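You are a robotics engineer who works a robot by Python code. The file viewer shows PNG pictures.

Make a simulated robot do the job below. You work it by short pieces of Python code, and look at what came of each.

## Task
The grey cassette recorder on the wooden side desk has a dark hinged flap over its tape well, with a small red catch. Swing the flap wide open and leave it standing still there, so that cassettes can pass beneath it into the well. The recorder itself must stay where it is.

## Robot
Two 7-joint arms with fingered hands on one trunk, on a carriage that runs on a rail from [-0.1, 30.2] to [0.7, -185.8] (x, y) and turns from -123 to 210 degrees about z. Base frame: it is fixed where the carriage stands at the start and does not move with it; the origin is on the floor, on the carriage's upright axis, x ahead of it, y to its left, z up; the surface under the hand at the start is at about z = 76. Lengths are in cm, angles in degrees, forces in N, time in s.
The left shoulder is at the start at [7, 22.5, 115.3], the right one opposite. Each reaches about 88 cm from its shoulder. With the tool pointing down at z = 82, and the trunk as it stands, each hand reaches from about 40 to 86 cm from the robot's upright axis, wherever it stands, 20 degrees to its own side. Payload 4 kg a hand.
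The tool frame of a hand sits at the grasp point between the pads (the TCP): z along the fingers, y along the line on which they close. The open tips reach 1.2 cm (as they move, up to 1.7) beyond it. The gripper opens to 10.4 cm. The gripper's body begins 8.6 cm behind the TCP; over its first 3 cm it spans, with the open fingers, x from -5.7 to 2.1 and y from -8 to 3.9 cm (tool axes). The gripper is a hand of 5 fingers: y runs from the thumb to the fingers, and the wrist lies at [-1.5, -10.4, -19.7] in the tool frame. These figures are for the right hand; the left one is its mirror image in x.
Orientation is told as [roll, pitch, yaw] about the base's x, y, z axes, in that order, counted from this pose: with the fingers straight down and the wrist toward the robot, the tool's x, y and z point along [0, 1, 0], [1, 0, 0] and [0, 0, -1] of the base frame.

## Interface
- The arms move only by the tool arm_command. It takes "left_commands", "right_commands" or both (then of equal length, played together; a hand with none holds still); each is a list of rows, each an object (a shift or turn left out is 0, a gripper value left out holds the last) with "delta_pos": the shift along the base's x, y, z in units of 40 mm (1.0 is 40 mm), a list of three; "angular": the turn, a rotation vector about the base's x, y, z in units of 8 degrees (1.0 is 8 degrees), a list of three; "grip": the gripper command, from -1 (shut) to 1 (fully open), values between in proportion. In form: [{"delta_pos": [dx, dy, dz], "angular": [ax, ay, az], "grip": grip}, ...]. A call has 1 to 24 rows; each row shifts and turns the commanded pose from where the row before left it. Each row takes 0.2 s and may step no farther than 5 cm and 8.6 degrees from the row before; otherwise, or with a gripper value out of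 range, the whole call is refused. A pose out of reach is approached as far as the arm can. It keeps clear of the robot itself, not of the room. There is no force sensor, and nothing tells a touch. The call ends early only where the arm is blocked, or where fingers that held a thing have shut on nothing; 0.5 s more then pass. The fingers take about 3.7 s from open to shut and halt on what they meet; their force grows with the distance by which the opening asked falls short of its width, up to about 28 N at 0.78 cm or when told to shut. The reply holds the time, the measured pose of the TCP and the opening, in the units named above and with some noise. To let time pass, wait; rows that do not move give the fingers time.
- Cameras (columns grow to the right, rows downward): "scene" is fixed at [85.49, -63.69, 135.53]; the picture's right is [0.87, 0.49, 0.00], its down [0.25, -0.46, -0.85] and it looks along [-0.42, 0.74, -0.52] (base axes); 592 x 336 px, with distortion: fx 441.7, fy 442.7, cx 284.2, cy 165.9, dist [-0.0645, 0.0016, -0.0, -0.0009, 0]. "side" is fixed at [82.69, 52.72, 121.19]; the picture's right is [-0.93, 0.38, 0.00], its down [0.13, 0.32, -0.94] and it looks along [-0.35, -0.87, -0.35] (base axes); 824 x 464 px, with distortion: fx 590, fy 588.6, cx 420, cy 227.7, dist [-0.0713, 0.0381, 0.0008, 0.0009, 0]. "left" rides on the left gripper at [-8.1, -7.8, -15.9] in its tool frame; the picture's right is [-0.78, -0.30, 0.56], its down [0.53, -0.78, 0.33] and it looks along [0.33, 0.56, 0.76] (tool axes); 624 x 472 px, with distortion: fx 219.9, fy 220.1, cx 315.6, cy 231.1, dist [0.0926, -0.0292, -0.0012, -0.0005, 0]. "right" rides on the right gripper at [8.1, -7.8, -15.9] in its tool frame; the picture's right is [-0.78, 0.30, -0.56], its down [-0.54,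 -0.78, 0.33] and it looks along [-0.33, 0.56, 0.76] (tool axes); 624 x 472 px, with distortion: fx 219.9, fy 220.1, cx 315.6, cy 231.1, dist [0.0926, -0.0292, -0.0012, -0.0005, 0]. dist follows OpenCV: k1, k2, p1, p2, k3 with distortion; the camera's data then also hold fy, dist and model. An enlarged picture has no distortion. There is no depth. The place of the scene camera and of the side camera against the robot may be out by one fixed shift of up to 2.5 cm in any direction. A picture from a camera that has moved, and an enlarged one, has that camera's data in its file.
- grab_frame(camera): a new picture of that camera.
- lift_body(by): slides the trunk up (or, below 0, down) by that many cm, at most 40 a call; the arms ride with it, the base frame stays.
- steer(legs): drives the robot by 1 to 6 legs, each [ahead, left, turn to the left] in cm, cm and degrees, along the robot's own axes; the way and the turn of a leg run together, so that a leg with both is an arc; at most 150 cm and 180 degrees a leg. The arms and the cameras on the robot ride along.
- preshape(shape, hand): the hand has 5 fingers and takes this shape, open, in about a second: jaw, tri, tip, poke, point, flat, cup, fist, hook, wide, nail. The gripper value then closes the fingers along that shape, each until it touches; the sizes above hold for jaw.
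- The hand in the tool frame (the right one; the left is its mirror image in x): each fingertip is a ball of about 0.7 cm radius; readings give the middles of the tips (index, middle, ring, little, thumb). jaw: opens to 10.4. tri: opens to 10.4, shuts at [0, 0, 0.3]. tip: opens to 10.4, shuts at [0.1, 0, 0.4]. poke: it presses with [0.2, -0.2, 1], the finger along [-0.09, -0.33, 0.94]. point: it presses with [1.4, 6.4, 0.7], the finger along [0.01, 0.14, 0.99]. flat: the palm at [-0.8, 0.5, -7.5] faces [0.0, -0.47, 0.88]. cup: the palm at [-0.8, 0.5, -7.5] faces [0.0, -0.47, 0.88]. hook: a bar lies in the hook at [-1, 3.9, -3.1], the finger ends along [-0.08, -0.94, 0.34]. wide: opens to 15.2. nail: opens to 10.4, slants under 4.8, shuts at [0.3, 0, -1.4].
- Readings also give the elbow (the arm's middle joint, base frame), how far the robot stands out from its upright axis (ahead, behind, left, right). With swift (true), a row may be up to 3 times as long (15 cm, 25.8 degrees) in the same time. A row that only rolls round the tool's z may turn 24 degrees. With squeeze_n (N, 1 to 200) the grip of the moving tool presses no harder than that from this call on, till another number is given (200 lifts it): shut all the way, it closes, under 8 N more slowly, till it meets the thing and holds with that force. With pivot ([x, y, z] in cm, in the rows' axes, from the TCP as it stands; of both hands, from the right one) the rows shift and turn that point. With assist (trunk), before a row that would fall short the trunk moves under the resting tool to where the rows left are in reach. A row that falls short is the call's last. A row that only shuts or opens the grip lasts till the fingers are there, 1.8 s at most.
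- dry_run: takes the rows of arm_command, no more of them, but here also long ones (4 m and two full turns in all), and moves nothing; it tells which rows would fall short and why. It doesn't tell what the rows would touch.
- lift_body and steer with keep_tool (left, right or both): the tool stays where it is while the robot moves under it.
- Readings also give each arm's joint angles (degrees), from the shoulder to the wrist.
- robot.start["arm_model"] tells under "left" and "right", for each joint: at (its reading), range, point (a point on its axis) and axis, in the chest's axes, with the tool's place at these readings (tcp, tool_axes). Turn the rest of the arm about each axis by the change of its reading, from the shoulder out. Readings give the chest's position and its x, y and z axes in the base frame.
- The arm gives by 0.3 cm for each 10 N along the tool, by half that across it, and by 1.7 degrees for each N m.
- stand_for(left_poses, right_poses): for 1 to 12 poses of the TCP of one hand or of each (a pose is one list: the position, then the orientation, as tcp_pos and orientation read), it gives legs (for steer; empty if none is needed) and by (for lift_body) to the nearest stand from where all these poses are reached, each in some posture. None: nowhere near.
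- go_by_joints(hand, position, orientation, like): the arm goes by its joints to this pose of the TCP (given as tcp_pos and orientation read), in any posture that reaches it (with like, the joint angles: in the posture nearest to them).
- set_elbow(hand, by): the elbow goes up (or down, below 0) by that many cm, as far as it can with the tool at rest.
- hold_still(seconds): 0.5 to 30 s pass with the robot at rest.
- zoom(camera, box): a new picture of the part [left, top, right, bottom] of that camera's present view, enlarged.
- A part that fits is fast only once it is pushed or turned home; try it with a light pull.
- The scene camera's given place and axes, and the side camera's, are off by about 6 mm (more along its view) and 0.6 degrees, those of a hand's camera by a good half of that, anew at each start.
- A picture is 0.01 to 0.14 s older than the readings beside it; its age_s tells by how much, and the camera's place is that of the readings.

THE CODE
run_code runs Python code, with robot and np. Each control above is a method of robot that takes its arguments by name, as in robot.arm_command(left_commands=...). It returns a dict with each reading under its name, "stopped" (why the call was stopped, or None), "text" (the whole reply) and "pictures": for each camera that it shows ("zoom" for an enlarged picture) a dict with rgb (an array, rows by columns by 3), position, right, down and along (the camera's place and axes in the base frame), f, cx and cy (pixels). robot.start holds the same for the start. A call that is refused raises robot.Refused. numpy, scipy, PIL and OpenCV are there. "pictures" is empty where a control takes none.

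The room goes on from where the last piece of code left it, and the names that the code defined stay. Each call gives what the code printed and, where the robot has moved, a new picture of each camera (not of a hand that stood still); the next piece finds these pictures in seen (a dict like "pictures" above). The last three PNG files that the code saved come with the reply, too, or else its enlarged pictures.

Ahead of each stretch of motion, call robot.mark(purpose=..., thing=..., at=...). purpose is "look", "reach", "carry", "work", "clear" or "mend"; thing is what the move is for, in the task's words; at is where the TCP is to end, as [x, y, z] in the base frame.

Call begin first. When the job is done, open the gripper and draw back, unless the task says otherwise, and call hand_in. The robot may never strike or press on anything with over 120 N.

Request:
begin()

```text
The code runs in /workdir/runs/start0.
time: 0.0
left_tcp_pos: [48.75, 10.66, 105.1]
left_orientation: [-0.1, 0.0, 0.0]
left_finger_gap: 10.33
left_shape: jaw
left_fingertips: [[-0.57, 5.81, 0.29], [1.08, 5.95, 0.39], [2.86, 5.95, 0.01], [4.25, 5.72, -1.89], [0.02, -5.81, 0.16]]
left_joint angles: [89.3, 39.4, -70.6, 124.6, 62.9, -100.5, 77.7]
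left_elbow: [34.33, 42.65, 115.74]
right_tcp_pos: [45.58, -30.43, 107.57]
right_orientation: [0.0, 0.1, 0.0]
right_finger_gap: 10.38
right_shape: jaw
right_fingertips: [[0.58, 5.72, 0.33], [-1.02, 5.93, 0.46], [-2.78, 5.93, 0.04], [-4.33, 5.71, -1.8], [0.01, -5.91, 0.24]]
right_joint angles: [62.9, 71.1, -33.3, 129.2, -107.0, 96.0, -132.3]
right_elbow: [18.62, -54.44, 111.26]
trunk travel left (down, up): [-64.8, 29.2]
robot x, y, heading: [-0.11, 0.28, -0.0]
stands out: [56.3, 22.8, 52.2, 207.9]
chest position: [-0.0, -0.01, 115.3]
chest axes: [[1.0, 0.0, 0.0], [0.0, 1.0, 0.0], [0.0, 0.0, 1.0]]
at 0 s; pictures: scene, right, left, side
```

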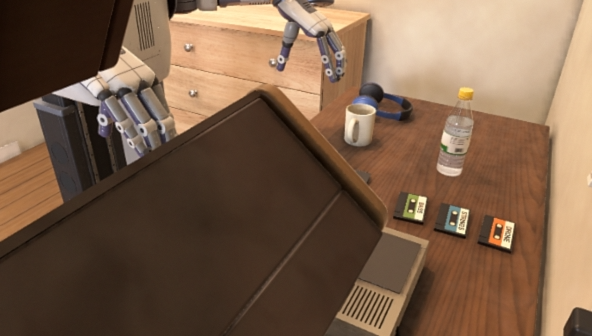

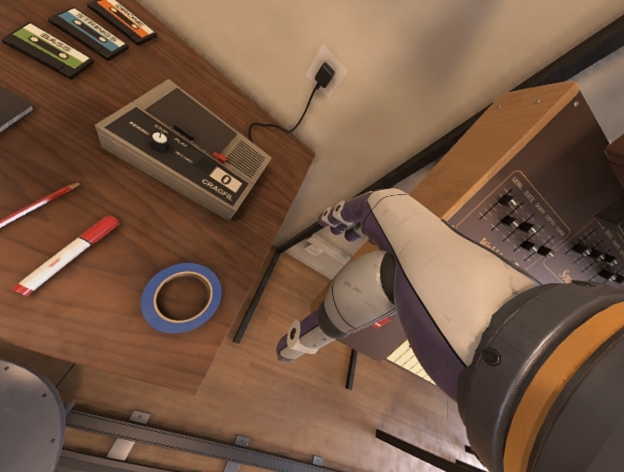

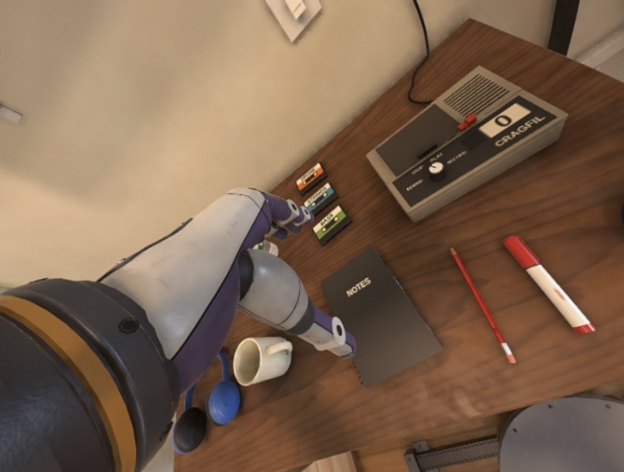

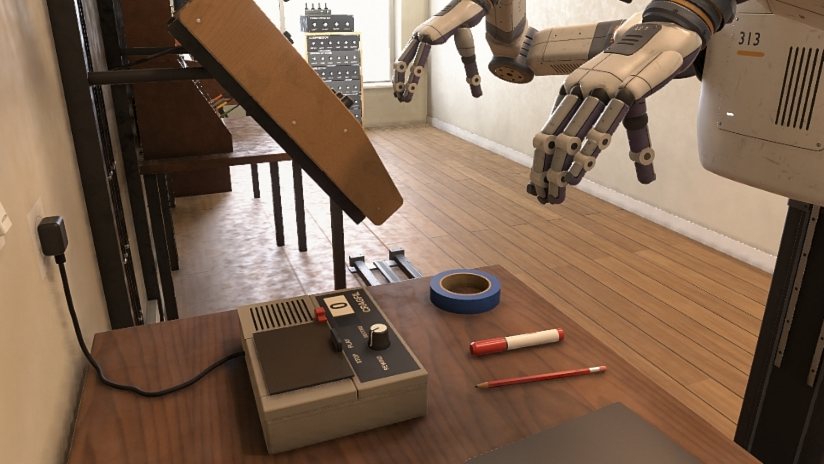

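```python
from PIL import Image
import json
print(robot.start.keys())
def save(r,name):
    p=r['pictures']['zoom']
    Image.fromarray(p['rgb']).save(name)
    print(name,{k:(v if k!='rgb' else v.shape) for k,v in p.items()})
    return p
zs=save(robot.zoom(camera='side',box=[230,270,450,464]),'zs.png')
zl=save(robot.zoom(camera='left',box=[380,80,520,200]),'zl.png')
zr=save(robot.zoom(camera='right',box=[130,70,280,200]),'zr.png')
```

```text
dict_keys(['stopped', 'text', 'time', 'left_tcp_pos', 'left_orientation', 'left_finger_gap', 'left_shape', 'left_fingertips', 'left_joint angles', 'left_elbow', 'right_tcp_pos', 'right_orientation', 'right_finger_gap', 'right_shape', 'right_fingertips', 'right_joint angles', 'right_elbow', 'trunk travel left (down, up)', 'robot x, y, heading', 'stands out', 'chest position', 'chest axes', 'pictures', 'arm_model'])
zs.png {'position': array([ 82.69,  52.72, 121.19]), 'right': array([-0.9269,  0.3753,  0.    ]), 'down': array([ 0.1302,  0.3215, -0.9379]), 'along': array([-0.352 , -0.8694, -0.3469]), 'f': 1368.1, 'cx': 601.1, 'cy': -98.5, 'age_s': 0.028, 'rgb': (460, 824, 3)}
zl.png {'position': array([ 40.87,   2.61, 120.95]), 'right': array([-0.2946, -0.7761, -0.5575]), 'down': array([-0.7771,  0.5341, -0.333 ]), 'along': array([ 0.5562,  0.3351, -0.7606]), 'f': 896.4, 'cx': -209.4, 'cy': 590.4, 'age_s': 0.023, 'rgb': (471, 624, 3)}
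zr.png {'position': array([ 37.66, -22.34, 123.45]), 'right': array([ 0.2979, -0.7761,  0.5558]), 'down': array([-0.777 , -0.5354, -0.331 ]), 'along': array([ 0.5545, -0.3333, -0.7625]), 'f': 829.4, 'cx': 709.5, 'cy': 582.1, 'age_s': 0.014, 'rgb': (471, 624, 3)}
at 0 s; pictures: zs.png, zl.png, zr.png
```

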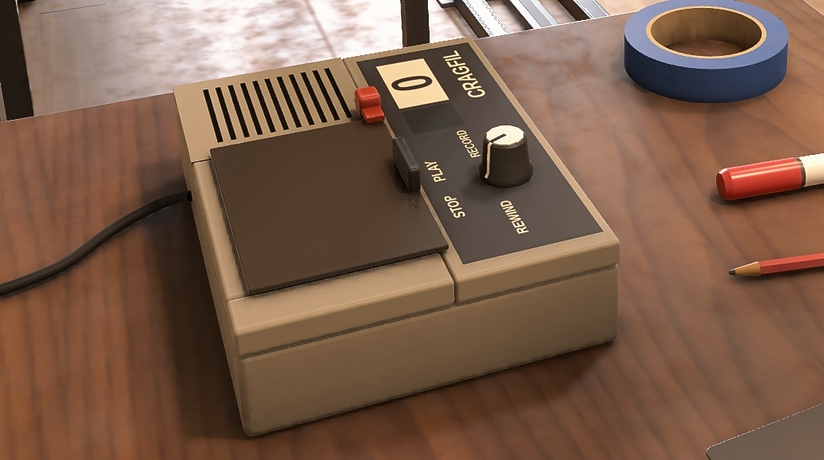

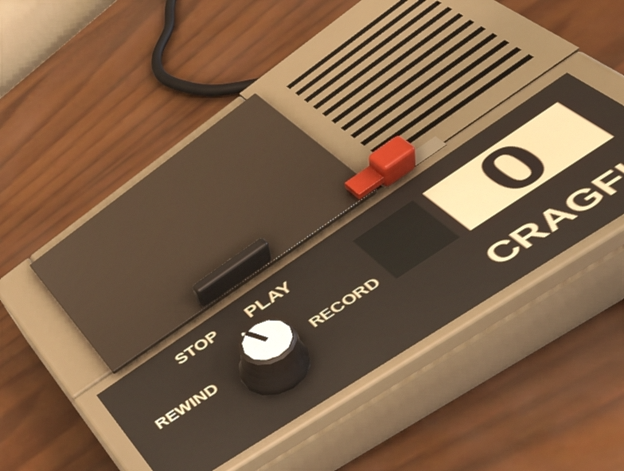

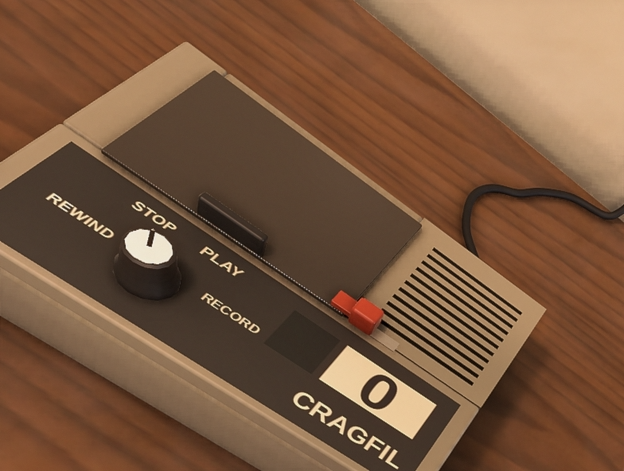

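```python
zs2=save(robot.zoom(camera='side',box=[270,295,400,368]),'zs2.png')
zl2=save(robot.zoom(camera='left',box=[408,100,498,168]),'zl2.png')
zr2=save(robot.zoom(camera='right',box=[160,110,250,178]),'zr2.png')
print(robot.start['text'])
print(json.dumps(robot.start['arm_model'],default=lambda a:np.array(a).tolist()))
```

```text
zs2.png {'position': array([ 82.69,  52.72, 121.19]), 'right': array([-0.9269,  0.3753,  0.    ]), 'down': array([ 0.1302,  0.3215, -0.9379]), 'along': array([-0.352 , -0.8694, -0.3469]), 'f': 3654.1, 'cx': 942.7, 'cy': -418.1, 'age_s': 0.028, 'rgb': (460, 824, 3)}
zl2.png {'position': array([ 40.87,   2.61, 120.95]), 'right': array([-0.2946, -0.7761, -0.5575]), 'down': array([-0.7771,  0.5341, -0.333 ]), 'along': array([ 0.5562,  0.3351, -0.7606]), 'f': 1568.9, 'cx': -624.9, 'cy': 897.9, 'age_s': 0.023, 'rgb': (471, 624, 3)}
zr2.png {'position': array([ 37.66, -22.34, 123.45]), 'right': array([ 0.2979, -0.7761,  0.5558]), 'down': array([-0.777 , -0.5354, -0.331 ]), 'along': array([ 0.5545, -0.3333, -0.7625]), 'f': 1562.8, 'cx': 1068.3, 'cy': 832.4, 'age_s': 0.014, 'rgb': (471, 624, 3)}
time: 0.0
left_tcp_pos: [48.75, 10.66, 105.1]
left_orientation: [-0.1, 0.0, 0.0]
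left_finger_gap: 10.33
left_shape: jaw
left_fingertips: [[-0.57, 5.81, 0.29], [1.08, 5.95, 0.39], [2.86, 5.95, 0.01], [4.25, 5.72, -1.89], [0.02, -5.81, 0.16]]
left_joint angles: [89.3, 39.4, -70.6, 124.6, 62.9, -100.5, 77.7]
left_elbow: [34.33, 42.65, 115.74]
right_tcp_pos: [45.58, -30.43, 107.57]
right_orientation: [0.0, 0.1, 0.0]
right_finger_gap: 10.38
right_shape: jaw
right_fingertips: [[0.58, 5.72, 0.33], [-1.02, 5.93, 0.46], [-2.78, 5.93, 0.04], [-4.33, 5.71, -1.8], [0.01, -5.91, 0.24]]
right_joint angles: [62.9, 71.1, -33.3, 129.2, -107.0, 96.0, -132.3]
right_elbow: [18.62, -54.44, 111.26]
trunk travel left (down, up): [-64.8, 29.2]
robot x, y, heading: [-0.11, 0.28, -0.0]
stands out: [56.3, 22.8, 52.2, 207.9]
chest position: [-0.0, -0.01, 115.3]
chest axes: [[1.0, 0.0, 0.0], [0.0, 1.0, 0.0], [0.0, 0.0, 1.0]]
{"left": {"at": [89.33, 39.42, -70.61, 124.58, 62.95, -100.55, 77.68], "range": [[-66.0, 170.0], [-23.0, 147.0], [-147.0, 147.0], [2.0, 144.0], [-164.0, 164.0], [-115.0, 115.0], [-172.0, 172.0]], "point": [[7.0, 15.5, 0.0], [7.0, 22.5, 0.0], [14.88, 28.98, -0.09], [34.47, 42.63, 0.34], [37.02, 33.01, 3.49], [38.27, 12.12, 9.42], [41.58, 12.12, 5.03]], "axis": [[0.0, -1.0, 0.0], [0.0117, 0.0, 0.9999], [-0.7725, -0.635, 0.009], [0.1997, -0.2565, -0.9457], [-0.0578, 0.9604, -0.2726], [-0.7803, -0.2138, -0.5877], [-0.6016, 0.0, 0.7988]], "slides": [false, false, false, false, false, false, false], "tcp": [48.71, 10.62, -10.3], "tool_axes": [[-0.0003, 1.0, -0.0002], [1.0, 0.0003, -0.0002], [-0.0002, -0.0002, -1.0]]}, "right": {"at": [62.87, 71.05, -33.31, 129.16, -107.03, 96.02, -132.32], "range": [[-66.0, 170.0], [-23.0, 147.0], [-147.0, 147.0], [2.0, 144.0], [-164.0, 164.0], [-115.0, 115.0], [-172.0, 172.0]], "point": [[7.0, -15.5, 0.0], [7.0, -22.5, 0.0], [9.95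, -32.15, -1.51], [18.51, -54.3, -4.02], [24.85, -48.01, 1.37], [35.11, -32.01, 11.96], [38.42, -32.0, 7.57]], "axis": [[0.0, -1.0, 0.0], [-0.4559, 0.0, -0.89], [0.289, -0.9458, -0.1481], [-0.4531, -0.2714, 0.8491], [0.4714, 0.7355, 0.4866], [-0.5908, 0.673, -0.4451], [0.6018, 0.0001, -0.7987]], "slides": [false, false, false, false, false, false, false], "tcp": [45.55, -30.5, -7.76], "tool_axes": [[-0.0003, 1.0, -0.0001], [1.0, 0.0003, -0.0001], [-0.0001, -0.0001, -1.0]]}}
at 0 s; pictures: zs2.png, zl2.png, zr2.png
```

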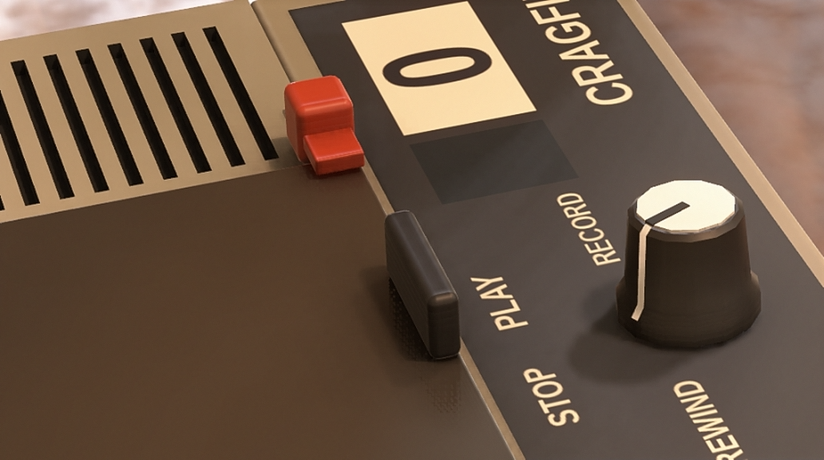

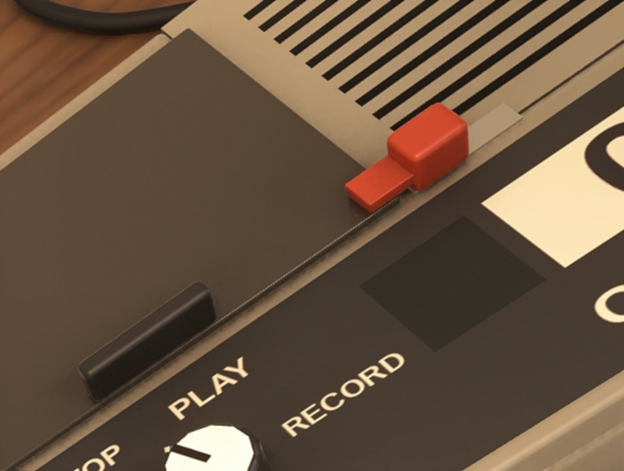

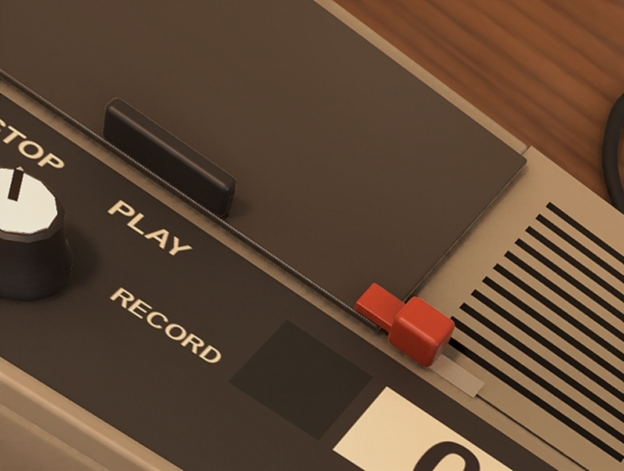

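```python
def ray(p,u,v):
    d=np.array(p['along'])+np.array(p['right'])*(u-p['cx'])/p['f']+np.array(p['down'])*(v-p['cy'])/p['f']
    return np.array(p['position'],float),d/np.linalg.norm(d)
def tri(obs):
    A=np.zeros((3,3));b=np.zeros(3);rs=[]
    for p,u,v in obs:
        o,d=ray(p,u,v);M=np.eye(3)-np.outer(d,d);A+=M;b+=M@o;rs.append((o,M))
    x=np.linalg.solve(A,b)
    return x.round(2),[round(float(np.linalg.norm(M@(x-o))),2) for o,M in rs]
def onz(p,u,v,z):
    o,d=ray(p,u,v);return (o+d*(z-o[2])/d[2]).round(2)
def proj(p,X):
    d=np.array(X)-p['position'];z=d@p['along']
    return np.array([p['cx']+p['f']*(d@p['right'])/z,p['cy']+p['f']*(d@p['down'])/z])
F={
'flap far-right':[(zs,210,149),(zl,254,95),(zr,421,224)],
'flap far-left':[(zs,246,292),(zl,32,264),(zr,217,71)],
'flap near-left':[(zs,448,246),(zl,114,370),(zr,103,150)],
'disp far-left':[(zs2,404,135),(zl2,482,204),(zr2,387,387)],
'disp near-left':[(zs2,537,111),(zl2,565,267),(zr2,333,449)],
'disp far-right':[(zs,376,66),(zl,558,103),(zr,436,400)],
'disp near-right':[(zs,424,59),(zl,613,136),(zr,412,438)],
'knob top':[(zs,504,136),(zl,267,339),(zr,149,246)],
'catch top':[(zs2,318,90),(zl2,428,129),(zr2,423,322)],
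'tongue tip far':[(zs2,313,161),(zl2,346,186),(zr2,374,284)],
'tongue tip near':[(zs2,363,153),(zl2,369,207),(zr2,357,303)],
'tab top right':[(zs2,400,213),(zl2,203,286),(zr2,229,178)],
'tab top left':[(zs2,443,293),(zl2,84,368),(zr2,111,102)],
'body far-right':[(zs,173,87),(zr,546,310)],
'body far-left':[(zs,236,335),(zr,187,42)],
}
for k,o in F.items():
    print(k,tri(o), 'LR',tri(o[1:]) if len(o)==3 else '')
```

```text
flap far-right (array([ 77.66, -13.8 ,  82.96]), [0.82, 0.5, 0.6]) LR (array([ 78.32, -13.7 ,  81.75]), [0.23, 0.23])
flap far-left (array([77.7 , -1.1 , 82.71]), [0.68, 0.4, 0.56]) LR (array([78.23, -0.77, 81.74]), [0.27, 0.27])
flap near-left (array([68.43, -1.12, 82.91]), [0.46, 0.45, 0.52]) LR (array([69.08, -0.77, 81.72]), [0.3, 0.3])
disp far-left (array([ 67.18, -15.04,  82.71]), [0.66, 0.56, 0.54]) LR (array([ 67.88, -15.02,  81.25]), [0.23, 0.23])
disp near-left (array([ 64.32, -15.03,  82.76]), [0.59, 0.56, 0.51]) LR (array([ 64.99, -15.03,  81.28]), [0.23, 0.23])
disp far-right (array([ 67.25, -20.33,  82.89]), [0.69, 0.54, 0.4]) LR (array([ 67.8 , -20.42,  81.63]), [0.09, 0.09])
disp near-right (array([ 64.37, -20.41,  82.82]), [0.6, 0.57, 0.49]) LR (array([ 65.03, -20.57,  81.34]), [0.21, 0.21])
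knob top (array([63.82, -6.37, 84.99]), [0.52, 0.51, 0.52]) LR (array([64.43, -6.13, 83.7 ]), [0.27, 0.27])
catch top (array([ 68.9 , -14.92,  84.13]), [0.74, 0.53, 0.62]) LR (array([ 69.52, -14.87,  82.82]), [0.29, 0.29])
tongue tip far (array([ 69.45, -13.19,  83.48]), [0.73, 0.55, 0.58]) LR (array([ 70.11, -13.09,  82.12]), [0.24, 0.24])
tongue tip near (array([ 68.47, -13.17,  83.5 ]), [0.68, 0.57, 0.55]) LR (array([ 69.22, -13.09,  82.04]), [0.23, 0.23])
tab top right (array([68.7 , -9.06, 84.43]), [0.6, 0.49, 0.49]) LR (array([69.32, -8.88, 83.22]), [0.21, 0.21])
tab top left (array([68.64, -5.86, 84.41]), [0.64, 0.52, 0.59]) LR (array([69.31, -5.58, 83.12]), [0.3, 0.3])
body far-right (array([ 78.68, -22.84,  82.64]), [0.68, 0.68]) LR 
body far-left (array([78.47,  0.77, 82.19]), [0.54, 0.54]) LR
at 0 s; pictures: none, as the robot has not moved
```

```python
import cv2
S0=robot.start['pictures']
for k,p in S0.items(): print(k,{a:(b if a!='rgb' else b.shape) for a,b in p.items()})
zsc=save(robot.zoom(camera='scene',box=[310,200,470,336]),'zsc.png')
zh=save(robot.zoom(camera='side',box=[490,70,710,220]),'zh.png')
zh2=save(robot.zoom(camera='left',box=[220,170,400,380]),'zh2.png')
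```

```text
scene {'position': array([ 85.49, -63.69, 135.53]), 'right': array([0.873 , 0.4878, 0.    ]), 'down': array([ 0.2548, -0.456 , -0.8528]), 'along': array([-0.416 ,  0.7444, -0.5223]), 'f': 441.7, 'cx': 284.2, 'cy': 165.9, 'fy': 442.7, 'dist': array([-0.0645,  0.0016, -0.    , -0.0009,  0.    ]), 'model': 'radial', 'age_s': 0.023, 'rgb': (336, 592, 3)}
right {'position': array([ 37.66, -22.34, 123.45]), 'right': array([ 0.2979, -0.7761,  0.5558]), 'down': array([-0.777 , -0.5354, -0.331 ]), 'along': array([ 0.5545, -0.3333, -0.7625]), 'f': 219.9, 'cx': 315.6, 'cy': 231.1, 'fy': 220.1, 'dist': array([ 0.0926, -0.0292, -0.0012, -0.0005,  0.    ]), 'model': 'radial', 'age_s': 0.014, 'rgb': (472, 624, 3)}
left {'position': array([ 40.87,   2.61, 120.95]), 'right': array([-0.2946, -0.7761, -0.5575]), 'down': array([-0.7771,  0.5341, -0.333 ]), 'along': array([ 0.5562,  0.3351, -0.7606]), 'f': 219.9, 'cx': 315.6, 'cy': 231.1, 'fy': 220.1, 'dist': array([ 0.0926, -0.0292, -0.0012, -0.0005,  0.    ]), 'model': 'radial', 'age_s': 0.023, 'rgb': (472, 624, 3)}
side {'position': array([ 82.69,  52.72, 121.19]), 'right': array([-0.9269,  0.3753,  0.    ]), 'down': array([ 0.1302,  0.3215, -0.9379]), 'along': array([-0.352 , -0.8694, -0.3469]), 'f': 590.0, 'cx': 420.0, 'cy': 227.7, 'fy': 588.6, 'dist': array([-0.0713,  0.0381,  0.0008,  0.0009,  0.    ]), 'model': 'radial', 'age_s': 0.028, 'rgb': (464, 824, 3)}
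zsc.png {'position': array([ 85.49, -63.69, 135.53]), 'right': array([0.873 , 0.4878, 0.    ]), 'down': array([ 0.2548, -0.456 , -0.8528]), 'along': array([-0.416 ,  0.7444, -0.5223]), 'f': 1058.3, 'cx': 37.1, 'cy': -81.6, 'age_s': 0.023, 'rgb': (335, 592, 3)}
zh.png {'position': array([ 82.69,  52.72, 121.19]), 'right': array([-0.9269,  0.3753,  0.    ]), 'down': array([ 0.1302,  0.3215, -0.9379]), 'along': array([-0.352 , -0.8694, -0.3469]), 'f': 1766.9, 'cx': -135.3, 'cy': 482.9, 'age_s': 0.028, 'rgb': (460, 824, 3)}
zh2.png {'position': array([ 40.87,   2.61, 120.95]), 'right': array([-0.2946, -0.7761, -0.5575]), 'down': array([-0.7771,  0.5341, -0.333 ]), 'along': array([ 0.5562,  0.3351, -0.7606]), 'f': 506.4, 'cx': 324.2, 'cy': 139.3, 'age_s': 0.023, 'rgb': (471, 624, 3)}
at 0 s; pictures: zsc.png, zh.png, zh2.png
```

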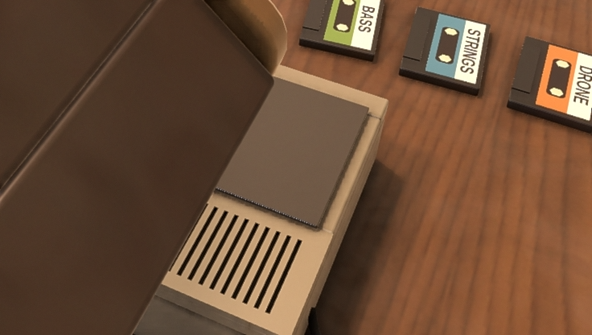

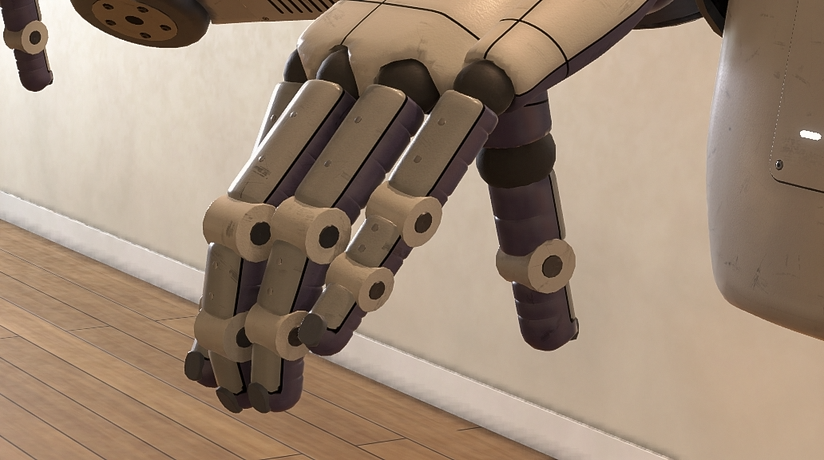

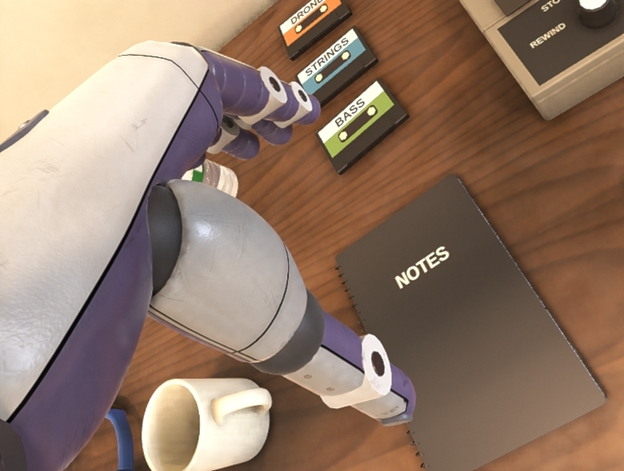

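```python
from scipy.spatial.transform import Rotation as Rot
R0=np.array([[0,1,0],[1,0,0],[0,0,-1]],float).T
def Rof(o): return Rot.from_euler('xyz',o,degrees=True).as_matrix()@R0
def oof(R): return Rot.from_matrix(R@R0.T).as_euler('xyz',degrees=True)
def tips(r,h):
    return np.array(r[h+'_tcp_pos'])+np.array(r[h+'_fingertips'])@Rof(r[h+'_orientation']).T
def und(p,u,v):
    if 'dist' in p:
        K=np.array([[p['f'],0,p['cx']],[0,p['fy'],p['cy']],[0,0,1]])
        return cv2.undistortPoints(np.array([[[u,v]]],float),K,np.array(p['dist']))[0,0]
    return np.array([(u-p['cx'])/p['f'],(v-p['cy'])/p['f']])
def ray(p,u,v):
    a,b=und(p,u,v)
    d=np.array(p['along'])+np.array(p['right'])*a+np.array(p['down'])*b
    return np.array(p['position'],float),d/np.linalg.norm(d)
def overlay(p,pts,name,rad=0.7):
    im=p['rgb'].copy()
    for X in pts:
        uv=proj(p,X);z=(np.array(X)-p['position'])@p['along']
        cv2.circle(im,tuple(int(round(c)) for c in uv),max(2,int(rad*p['f']/z)),(0,255,0),1)
    Image.fromarray(im).save(name)
s=robot.start
zh3=robot.zoom(camera='side',box=[370,30,520,115])['pictures']['zoom']
zh4=robot.zoom(camera='scene',box=[250,10,380,90])['pictures']['zoom']
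overlay(zh,tips(s,'left'),'a.png');overlay(zh3,tips(s,'right'),'b.png');overlay(zh4,tips(s,'left'),'c.png')
for p,h in((zh,'left'),(zh3,'right'),(zh4,'left'),(zh2,'left')): print([proj(p,X).round() for X in tips(s,h)])
print('plug',tri([(S0['side'],52,236),(S0['right'],325,74)]))
print('desk far right',tri([(S0['side'],94,334),(S0['right'],316,153),(S0['left'],470,18)]))
print('synth corner',tri([(S0['side'],402,203),(S0['scene'],265,87)]))
print('synth corner2',tri([(S0['side'],172,15),(S0['right'],497,96)]))
print('bottle cap',tri([(S0['scene'],452,172),(S0['left'],270,249)]))
```

```text
[array([203., 416.]), array([229., 436.]), array([265., 442.]), array([308., 390.]), array([527., 374.])]
[array([211., 435.]), array([184., 432.]), array([163., 408.]), array([151., 337.]), array([572., 405.])]
[array([362., 314.]), array([379., 306.]), array([394., 286.]), array([404., 238.]), array([150., 266.])]
[array([305., 111.]), array([278., 129.]), array([244., 147.]), array([193., 154.]), array([389., 393.])]
plug (array([ 98.86, -22.39,  95.89]), [0.86, 0.86])
desk far right (array([ 98.72, -33.21,  76.53]), [0.99, 0.56, 0.46])
synth corner (array([ 55.86,  -8.93, 105.26]), [6.7, 6.7])
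synth corner2 (array([ 82.36, -44.99, 119.77]), [1.36, 1.36])
bottle cap (array([77.04, 37.76, 77.  ]), [0.04, 0.04])
at 0 s; pictures: a.png, b.png, c.png
```

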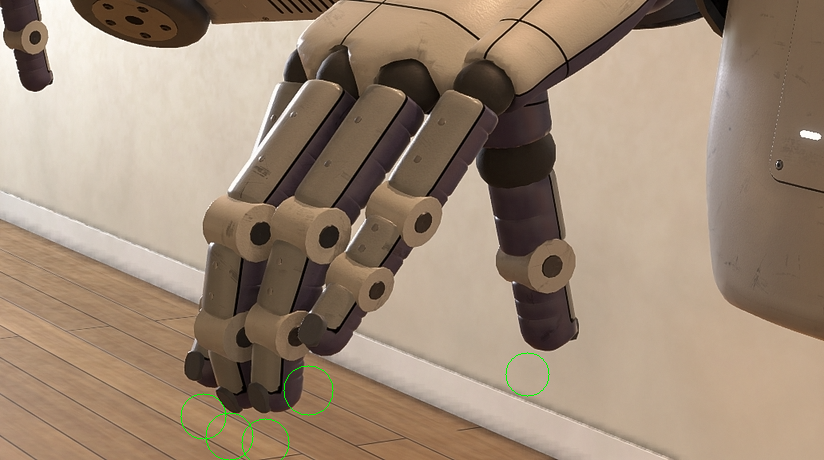

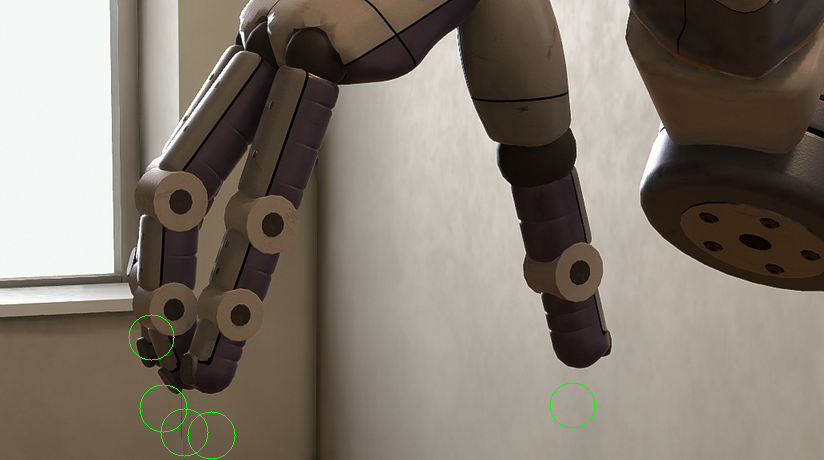

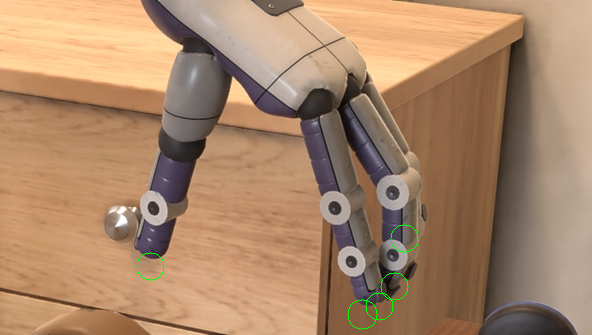

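```python
from scipy.optimize import least_squares
zh5=robot.zoom(camera='right',box=[260,180,400,380])['pictures']['zoom']
overlay(zh5,tips(s,'right'),'a.png');overlay(zh2,tips(s,'left'),'b.png')
print([proj(zh5,X).round() for X in tips(s,'right')])
for p,c in ((zs,'side'),(zs2,'side'),(zh,'side'),(zh3,'side'),(zl,'left'),(zl2,'left'),(zh2,'left'),(zr,'right'),(zr2,'right'),(zh5,'right'),(zsc,'scene'),(zh4,'scene')): p['cam']=c
for c in S0: S0[c]['cam']=c
F['flap far-right'].append((zsc,319,226));F['flap far-left'].append((zsc,369,107));F['body far-left'].append((zsc,387,100))
tl,tr=tips(s,'left'),tips(s,'right')
KN=[(zh,546,326,tl[4]),(zh,278,388,tl[2]),(zh,326,332,tl[3]),(zh3,213,370,tr[0]),(zh3,578,343,tr[4]),(zh4,152,243,tl[4]),(zh4,365,289,tl[0])]
cams=['side','scene','left','right']
def cproj(p,X,cp):
    Rc=np.array([p['right'],p['down'],p['along']])
    d=Rot.from_rotvec(cp[3:]).apply(Rc@(np.array(X)-p['position'])-cp[:3])
    return d[:2]/d[2]
def BA(F,KN,extra=None):
    names=list(F)
    x0=np.r_[np.zeros(24),np.concatenate([tri(F[k])[0] for k in names])]
    def res(x):
        C={c:x[6*i:6*i+6] for i,c in enumerate(cams)}
        P={k:x[24+3*i:27+3*i] for i,k in enumerate(names)}
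        r=[]
        for k in names:
            for p,u,v in F[k]: r+=list((cproj(p,P[k],C[p['cam']])-und(p,u,v))/np.hypot(2/p['f'],0.001))
        for p,u,v,X in KN: r+=list((cproj(p,X,C[p['cam']])-und(p,u,v))*np.linalg.norm(X-p['position'])/0.13)
        w={}
        for c in cams:
            fx=c in('side','scene')
            r+=list(C[c][:3]/(1.5 if fx else 0.25));r+=list(C[c][3:]/np.radians(0.5 if fx else 0.3))
            if fx: w[c]=np.array([S0[c]['right'],S0[c]['down'],S0[c]['along']]).T@C[c][:3]
        r+=list((w['side']-w['scene'])/0.7)
        if extra: r+=extra(P)
        return np.array(r)
    o=least_squares(res,x0,loss='soft_l1')
    x=o.x;cov=np.linalg.inv(o.jac.T@o.jac);sd=np.sqrt(np.diag(cov))
    C={c:x[6*i:6*i+6] for i,c in enumerate(cams)}
    P={k:x[24+3*i:27+3*i] for i,k in enumerate(names)}
    print('cost',o.cost,len(o.fun),'max',np.abs(o.fun).max())
    for c in cams: print(c,C[c][:3].round(2),np.degrees(C[c][3:]).round(2))
    for i,k in enumerate(names): print(k,P[k].round(2),sd[24+3*i:27+3*i].round(2))
    return C,P
def ex(P):
    r=[]
    for a,b in (('flap far-right','flap far-left'),('flap far-left','flap near-left'),('disp far-left','disp near-right'),('disp far-left','disp far-right')): r.append((P[a][2]-P[b][2])/0.05)
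    return r
C,P=BA(F,KN,ex)
```

```text
[array([299.,  94.]), array([326., 112.]), array([362., 130.]), array([417., 140.]), array([209., 390.])]
cost 8.229288653025517 137 max 2.1366351726308195
side [-0.22  1.33  1.12] [ 0.16 -0.1   0.07]
scene [-0.23  1.29  0.33] [-0.14 -0.07 -0.05]
left [ 0.08  0.08 -0.12] [ 0.01 -0.12  0.  ]
right [ 0.04 -0.14 -0.04] [-0.07  0.   -0.33]
flap far-right [ 78.04 -13.74  82.16] [0.2  0.22 0.19]
flap far-left [78.05 -0.87 82.15] [0.2  0.21 0.19]
flap near-left [68.87 -0.86 82.15] [0.18 0.2  0.19]
disp far-left [ 67.56 -14.98  81.85] [0.16 0.2  0.18]
disp near-left [ 64.71 -14.99  81.83] [0.16 0.2  0.18]
disp far-right [ 67.6  -20.46  81.86] [0.18 0.23 0.18]
disp near-right [ 64.75 -20.48  81.85] [0.17 0.22 0.18]
knob top [64.25 -6.18 84.13] [0.17 0.19 0.18]
catch top [ 69.3  -14.87  83.28] [0.17 0.21 0.18]
tongue tip far [ 69.84 -13.1   82.64] [0.17 0.2  0.19]
tongue tip near [ 68.87 -13.08  82.64] [0.17 0.2  0.18]
tab top right [69.11 -8.92 83.62] [0.17 0.2  0.18]
tab top left [69.07 -5.66 83.62] [0.17 0.19 0.18]
body far-right [ 79.06 -22.54  81.75] [0.21 0.27 0.24]
body far-left [78.89  1.36 81.64] [0.21 0.22 0.21]
at 0 s; pictures: a.png, b.png
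```

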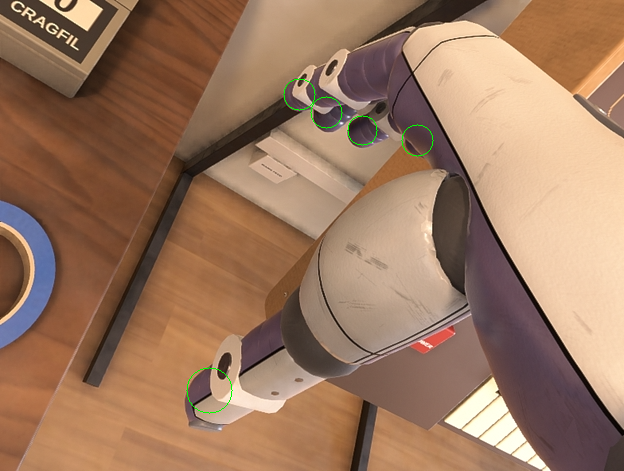

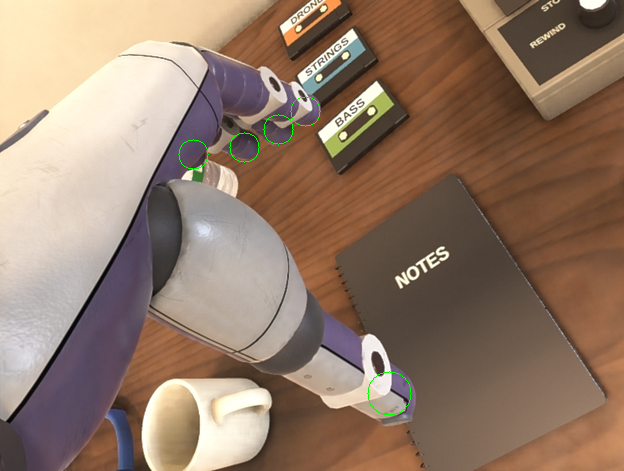

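```python
def cray(p,u,v,CC=None):
    cp=(CC or C)[p['cam']];a,b=und(p,u,v)
    Rc=np.array([p['right'],p['down'],p['along']])
    d=Rc.T@Rot.from_rotvec(cp[3:]).inv().apply([a,b,1.])
    return p['position']+Rc.T@cp[:3],d/np.linalg.norm(d)
def on(p,u,v,ax,val):
    o,d=cray(p,u,v);return (o+d*(val-o[ax])/d[ax]).round(2)
def cpix(p,X):
    a=cproj(p,X,C[p['cam']]);return np.array([p['cx']+p['f']*a[0],p['cy']+p['f']*a[1]])
print('track',[on(p,u,v,2,81.85) for p,u,v in((zl2,521,119),(zl2,503,103),(zr2,485,386),(zr2,472,399))])
print('synth',[on(S0['side'],u,v,1,-44) for u,v in((402,203),(378,224),(360,125),(255,0))])
print('desk',[on(S0['right'],196,393,2,76),on(S0['scene'],549,126,2,76),on(S0['left'],175,455,2,76)])
def Rh(tilt,yaw=90): return Rot.from_euler('y',tilt,degrees=True).as_matrix()@Rof([0,0,yaw])
H=np.array([78.05,-7.3,82.0]);G=np.array([69.12,-7.3,83.12])
def arc(th): return H+Rot.from_euler('y',th,degrees=True).apply(G-H)
poses=[(np.array([69.3,-16,90]),Rh(-15)),(np.array([69.3,-16,83.8]),Rh(-15)),(np.array([69.3,-18,83.8]),Rh(-15))]
for th in (0,30,60,90,105,120):
    R=Rh(-15+15*th/110);poses.append((arc(th)-R@np.array([0.1,0,0.4]),R))
pl=[list(p.round(2))+list(oof(R).round(1)) for p,R in poses]
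print(np.array(pl))
print(robot.stand_for(right_poses=[[float(a) for a in q] for q in pl])['text'])
def longrows(p0,Ra,poses):
    rows=[]
    for p,R in poses:
        rows.append({'delta_pos':((p-p0)/4).tolist(),'angular':(np.degrees(Rot.from_matrix(R@Ra.T).as_rotvec())/8).tolist()});p0,Ra=p,R
    return rows
for a in (0,35,45,55):
    Z=Rot.from_euler('z',-a,degrees=True).as_matrix()
    r=robot.dry_run(right_commands=longrows(np.array(s['right_tcp_pos']),Rof(s['right_orientation']),[(Z@p,Z@R) for p,R in poses]))
    print(a,r['text'])
```

```text
track [array([ 69.02, -16.91,  81.85]), array([ 69.74, -16.97,  81.85]), array([ 69.66, -17.03,  81.85]), array([ 68.97, -16.98,  81.85])]
synth [array([ 47.12, -44.  ,  86.17]), array([ 51.81, -44.  ,  82.71]), array([ 54.6 , -44.  , 101.03]), array([ 70.4 , -44.  , 121.16])]
desk [array([ 32.54, -33.48,  76.  ]), array([98.55, 79.46, 76.  ]), array([40.19, 81.23, 76.  ])]
[[ 69.3  -16.    90.   -15.     0.    90.  ]
 [ 69.3  -16.    83.8  -15.     0.    90.  ]
 [ 69.3  -18.    83.8  -15.     0.    90.  ]
 [ 69.11  -7.3   83.53 -15.     0.    90.  ]
 [ 70.9   -7.3   87.85 -10.9    0.    90.  ]
 [ 74.61  -7.3   90.7   -6.8    0.    90.  ]
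 [ 79.25  -7.3   91.33  -2.7    0.    90.  ]
 [ 81.54  -7.3   90.74  -0.7    0.    90.  ]
 [ 83.59  -7.3   89.57   1.4    0.    90.  ]]
legs: [[0.06, -14.61, 0.0], [0.0, 0.0, 60.0]]
by: -10.0
0 right hand would fall short: row 1, 2, 3, 4, 5, 6, 7, 8, 9 (row 1: joint 7 at its end (1 is at the shoulder); short by 18.6 cm and 52.0 degrees; no clear posture reaches the last pose from here; with assist the robot looks for a place from which the rows are in reach)
right fingertips at the last pose, as now bent (base frame): [[83.0, -1.6, 89.3], [84.7, -1.5, 89.1], [86.4, -1.5, 89.5], [87.9, -1.7, 91.4], [83.6, -13.3, 89.3]]
35 right hand would fall short: row 1, 2, 3, 4, 5, 6, 7, 8, 9 (row 1: joint 7 at its end (1 is at the shoulder); short by 17.3 cm and 34.0 degrees; no clear posture reaches the last pose from here; it does with the tool turned by [-17.0, -25.0, 0.0] degrees about the base axes; with assist the robot looks for a place from which the rows are in reach)
right fingertips at the last pose, as now bent (base frame): [[67.1, -48.9, 89.3], [68.5, -49.8, 89.1], [69.9, -50.8, 89.5], [71.1, -51.8, 91.4], [60.9, -58.8, 89.3]]
45 right hand would fall short: row 1, 2, 3, 4, 5, 6, 7, 8, 9 (row 1: joint 7 at its end (1 is at the shoulder); short by 21.5 cm and 29.0 degrees; another posture of the arm reaches the last pose; with assist the robot looks for a place from which the rows are in reach)
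right fingertips at the last pose, as now bent (base frame): [[57.6, -59.8, 89.3], [58.9, -60.9, 89.1], [60.1, -62.1, 89.5], [61.0, -63.4, 91.4], [49.7, -68.5, 89.3]]
55 right hand would fall short: row 1, 2, 3, 4, 5, 6, 7, 8, 9 (row 1: joint 7 at its end (1 is at the shoulder); short by 27.1 cm and 24.0 degrees; another posture of the arm reaches the last pose; with assist the robot looks for a place from which the rows are in reach)
right fingertips at the last pose, as now bent (base frame): [[46.3, -68.9, 89.3], [47.4, -70.2, 89.1], [48.4, -71.6, 89.5], [49.1, -73.0, 91.4], [37.1, -76.1, 89.3]]
at 0 s; pictures: scene, side
```

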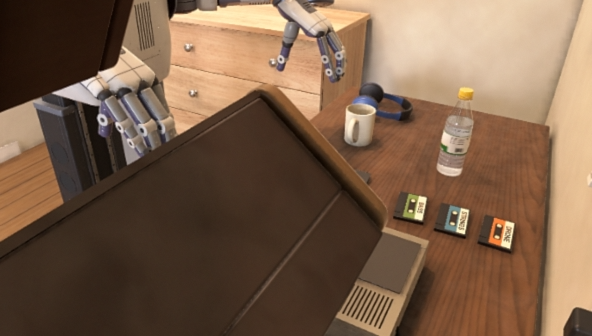

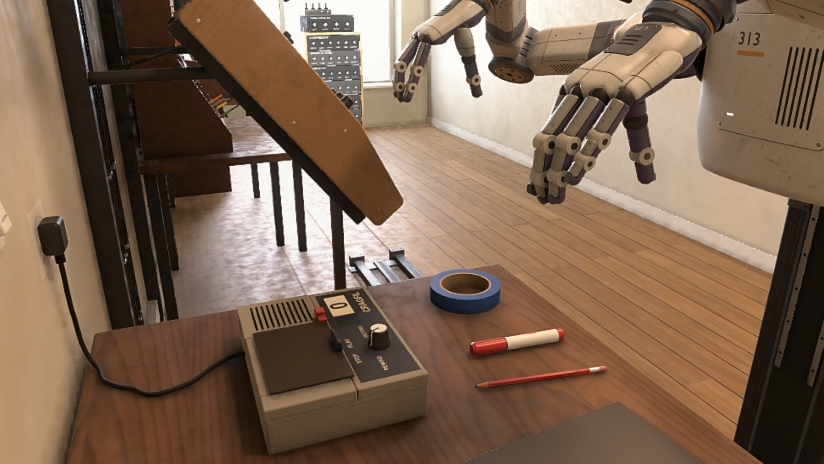

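```python
AM=robot.start['arm_model']
def fk(h,q,allp=False):
    m=AM[h];R=np.eye(3);t=np.zeros(3);pts=[]
    for i in range(7):
        a=np.array(m['axis'][i]);p=np.array(m['point'][i]);pts.append(R@p+t)
        Ri=Rot.from_rotvec(a/np.linalg.norm(a)*np.radians(q[i]-m['at'][i])).as_matrix()
        t=t+R@(p-Ri@p);R=R@Ri
    o=(R@np.array(m['tcp'])+t,R@np.array(m['tool_axes']).T)
    return o+(pts,) if allp else o
def mkposes(t0,t1,yaw=-90):
    poses=[(np.array([69.3,-10,90]),Rh(t0,yaw)),(np.array([69.3,-10,83.8]),Rh(t0,yaw)),(np.array([69.3,-12,83.8]),Rh(t0,yaw))]
    for th in (0,30,60,90,105,120):
        R=Rh(t0+(t1-t0)*th/110,yaw);poses.append((arc(th)-R@np.array([-0.1,0,0.4]),R))
    return poses
for t0,t1 in ((-15,0),(-25,-10),(-30,-20)):
  poses=mkposes(t0,t1)
  pl=[[float(a) for a in list(p.round(2))+list(oof(R).round(1))] for p,R in poses]
  print(t0,t1,robot.stand_for(left_poses=pl)['text'])
  for a,dy in ((0,0),(-30,0),(-45,0),(-55,0),(-65,0),(-45,-10)):
    Z=Rot.from_euler('z',-a,degrees=True).as_matrix()
    r=robot.dry_run(left_commands=longrows(np.array(s['left_tcp_pos']),Rof(s['left_orientation']),[(Z@(p-[0,dy,0]),Z@R) for p,R in poses]))
    print('  ',a,dy,r['text'].split('\n')[0][:260])
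```

```text
-15 0 legs: [[0.0, 0.0, -60.0]]
by: -10.0
   0 0 left hand would fall short: row 6, 7, 8, 9 (row 6: the arm is stretched; short by 3.9 cm and 3.0 degrees; no clear posture reaches the last pose from here; with assist the robot looks for a place from which the rows are in reach)
   -30 0 left hand would fall short: row 8, 9 (row 8: the arm is stretched; short by 0.6 cm and 1.0 degrees; no clear posture reaches the last pose from here; it does with the tool turned by [15.0, -26.0, 0.0] degrees about the base axes; with assist the robot looks fo
   -45 0 every row is in reach
   -55 0 every row is in reach
   -65 0 every row is in reach
   -45 -10 every row is in reach
-25 -10 legs: [[0.0, 0.0, -60.0]]
by: 0.0
   0 0 left hand would fall short: row 6, 7, 8, 9 (row 6: the arm is stretched; short by 0.6 cm and 1.0 degrees; no clear posture reaches the last pose from here; with assist the robot looks for a place from which the rows are in reach)
   -30 0 every row is in reach
   -45 0 every row is in reach
   -55 0 every row is in reach
   -65 0 every row is in reach
   -45 -10 every row is in reach
-30 -20 legs: [[0.0, 0.0, -60.0]]
by: 0.0
   0 0 left hand would fall short: row 7, 8, 9 (row 7: the arm is stretched; short by 2.9 cm and 2.0 degrees; no clear posture reaches the last pose from here; with assist the robot looks for a place from which the rows are in reach)
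   -30 0 every row is in reach
   -45 0 every row is in reach
   -55 0 every row is in reach
   -65 0 every row is in reach
   -45 -10 every row is in reach
at 0 s; pictures: scene, side
```

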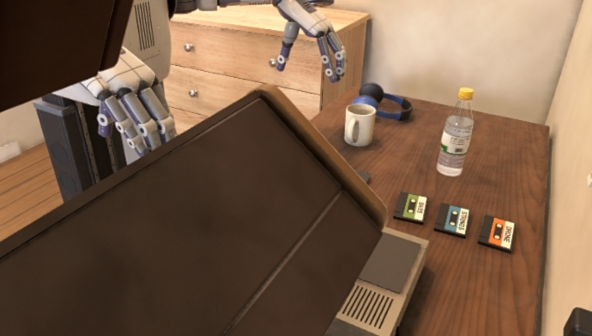

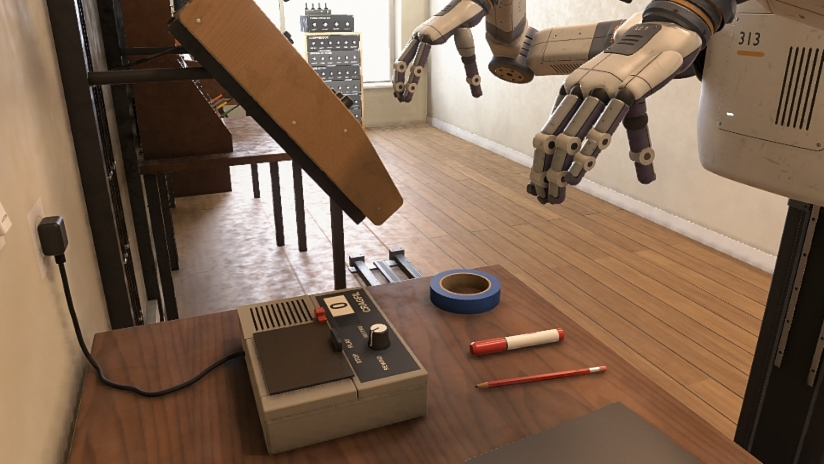

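```python
robot.mark(purpose='reach',thing='red catch',at=[69.3,-17.0,83.8])
r=robot.steer(legs=[[0,0,-40]]);print(r['text'])
r=robot.preshape(shape='tip',hand='left');print(r['text'])
def pose(r,h='left'): return np.array(r[h+'_tcp_pos'],float),Rof(r[h+'_orientation'])
def torows(p0,Ra,poses,grips=None):
    rows=longrows(p0,Ra,poses)
    if grips is not None:
        for w,g in zip(rows,np.broadcast_to(grips,len(rows))): w['grip']=float(g)
    return rows
def slerp(Ra,Rb,t): return Rot.from_rotvec(Rot.from_matrix(Rb@Ra.T).as_rotvec()*t).as_matrix()@Ra
def bez(pts,t):
    pts=[np.array(p,float) for p in pts]
    while len(pts)>1: pts=[a+(b-a)*t for a,b in zip(pts,pts[1:])]
    return pts[0]
def ease(n): return [0.5-0.5*np.cos(np.pi*(i+1)/n) for i in range(n)]
def gval(gap): return 2*gap/10.4-1
p0,Ra=pose(r)
Rw=Rh(-18,-90);p1=np.array([69.0,-16.0,88.5])
path=[(bez([p0,[63,-17.5,99],p1],t),slerp(Ra,Rw,t)) for t in ease(14)]
rows=torows(p0,Ra,path,gval(5.4))
d=robot.dry_run(left_commands=rows);print(d['text'])
d2=robot.dry_run(left_commands=torows(p0,Ra,path+mkposes(-18,-4)));print(d2['text'])
if not r['stopped'] and 'every row is in reach' in d['text']:
    r=robot.arm_command(left_commands=rows);print(r['text'])
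```

```text
time: 2.4
left_tcp_pos: [44.17, -23.23, 105.1]
left_orientation: [0.0, 0.1, -39.9]
left_finger_gap: 10.33
left_shape: jaw
left_fingertips: [[-0.57, 5.81, 0.29], [1.08, 5.95, 0.39], [2.86, 5.95, 0.01], [4.25, 5.72, -1.89], [0.02, -5.81, 0.16]]
left_joint angles: [89.3, 39.4, -70.6, 124.6, 63.0, -100.6, 77.7]
left_elbow: [53.89, 10.55, 115.62]
right_tcp_pos: [15.29, -52.7, 107.59]
right_orientation: [0.0, 0.0, -40.0]
right_finger_gap: 10.38
right_shape: jaw
right_fingertips: [[0.58, 5.72, 0.33], [-1.02, 5.93, 0.46], [-2.78, 5.93, 0.04], [-4.33, 5.71, -1.8], [0.01, -5.91, 0.24]]
right_joint angles: [62.9, 71.1, -33.3, 129.2, -107.0, 96.0, -132.3]
right_elbow: [-20.67, -53.27, 111.13]
trunk travel left (down, up): [-64.8, 29.2]
robot x, y, heading: [-0.03, -0.33, -40.0]
stands out: [143.9, 43.3, 49.9, 166.8]
chest position: [0.03, 0.02, 115.3]
chest axes: [[0.7658, -0.6431, -0.0001], [0.6431, 0.7658, -0.0004], [0.0003, 0.0003, 1.0]]
time: 3.3
left_tcp_pos: [44.13, -23.26, 105.1]
left_orientation: [0.0, 0.1, -39.9]
left_finger_gap: 9.77
left_shape: tip
left_fingertips: [[0.01, 5.84, 0.22], [0.84, -0.31, -4.74], [2.52, -0.72, -5.2], [3.75, -0.8, -5.7], [0.02, -5.81, 0.16]]
left_joint angles: [89.3, 39.4, -70.6, 124.6, 62.9, -100.6, 77.7]
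left_elbow: [53.89, 10.55, 115.62]
right_tcp_pos: [15.24, -52.74, 107.59]
right_orientation: [0.0, 0.0, -40.0]
right_finger_gap: 10.38
right_shape: jaw
right_fingertips: [[0.58, 5.72, 0.33], [-1.02, 5.93, 0.46], [-2.78, 5.93, 0.04], [-4.33, 5.71, -1.8], [0.01, -5.91, 0.24]]
right_joint angles: [62.9, 71.0, -33.3, 129.2, -107.0, 96.0, -132.3]
right_elbow: [-20.85, -53.4, 111.25]
trunk travel left (down, up): [-64.8, 29.2]
robot x, y, heading: [-0.03, -0.33, -40.0]
stands out: [144.0, 43.4, 49.9, 166.7]
chest position: [-0.0, -0.01, 115.3]
chest axes: [[0.7655, -0.6434, 0.0], [0.6434, 0.7655, 0.0], [0.0, 0.0, 1.0]]
every row is in reach
left fingertips at the last pose, as now bent (base frame): [[69.1, -21.7, 88.2], [68.4, -15.6, 93.2], [69.7, -15.2, 94.4], [70.6, -15.0, 95.3], [69.1, -9.9, 88.2]]
every row is in reach
left fingertips at the last pose, as now bent (base frame): [[83.6, -13.0, 89.3], [84.2, -6.9, 94.2], [85.8, -6.5, 95.1], [87.0, -6.4, 95.8], [83.6, -1.2, 89.3]]
time: 7.3
left_tcp_pos: [69.06, -15.93, 88.36]
left_orientation: [18.0, 0.0, -90.4]
left_finger_gap: 5.23
left_shape: tip
left_fingertips: [[0.05, 3.4, 0.38], [0.88, -0.29, -4.69], [2.54, -0.71, -5.37], [3.77, -0.81, -6.13], [-0.04, -3.54, 0.21]]
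left_joint angles: [70.0, 61.1, -75.7, 91.7, 78.8, -46.5, -26.0]
left_elbow: [51.51, 23.62, 109.75]
right_tcp_pos: [15.25, -52.74, 107.58]
right_orientation: [0.0, 0.0, -40.0]
right_finger_gap: 10.38
right_shape: jaw
right_fingertips: [[0.58, 5.72, 0.33], [-1.02, 5.93, 0.46], [-2.78, 5.93, 0.04], [-4.33, 5.71, -1.8], [0.01, -5.91, 0.24]]
right_joint angles: [62.8, 71.1, -33.3, 129.2, -107.1, 95.9, -132.3]
right_elbow: [-20.49, -53.52, 111.33]
left joints allow a turn about the tool's z of: [150.0, -130.0]
trunk travel left (down, up): [-64.8, 29.2]
robot x, y, heading: [-0.03, -0.33, -40.0]
stands out: [144.0, 43.4, 58.4, 166.7]
chest position: [0.01, -0.01, 115.35]
chest axes: [[0.7655, -0.6434, 0.0], [0.6434, 0.7655, 0.0], [0.0, 0.0, 1.0]]
at 7 s; pictures: scene, right, left, side
```

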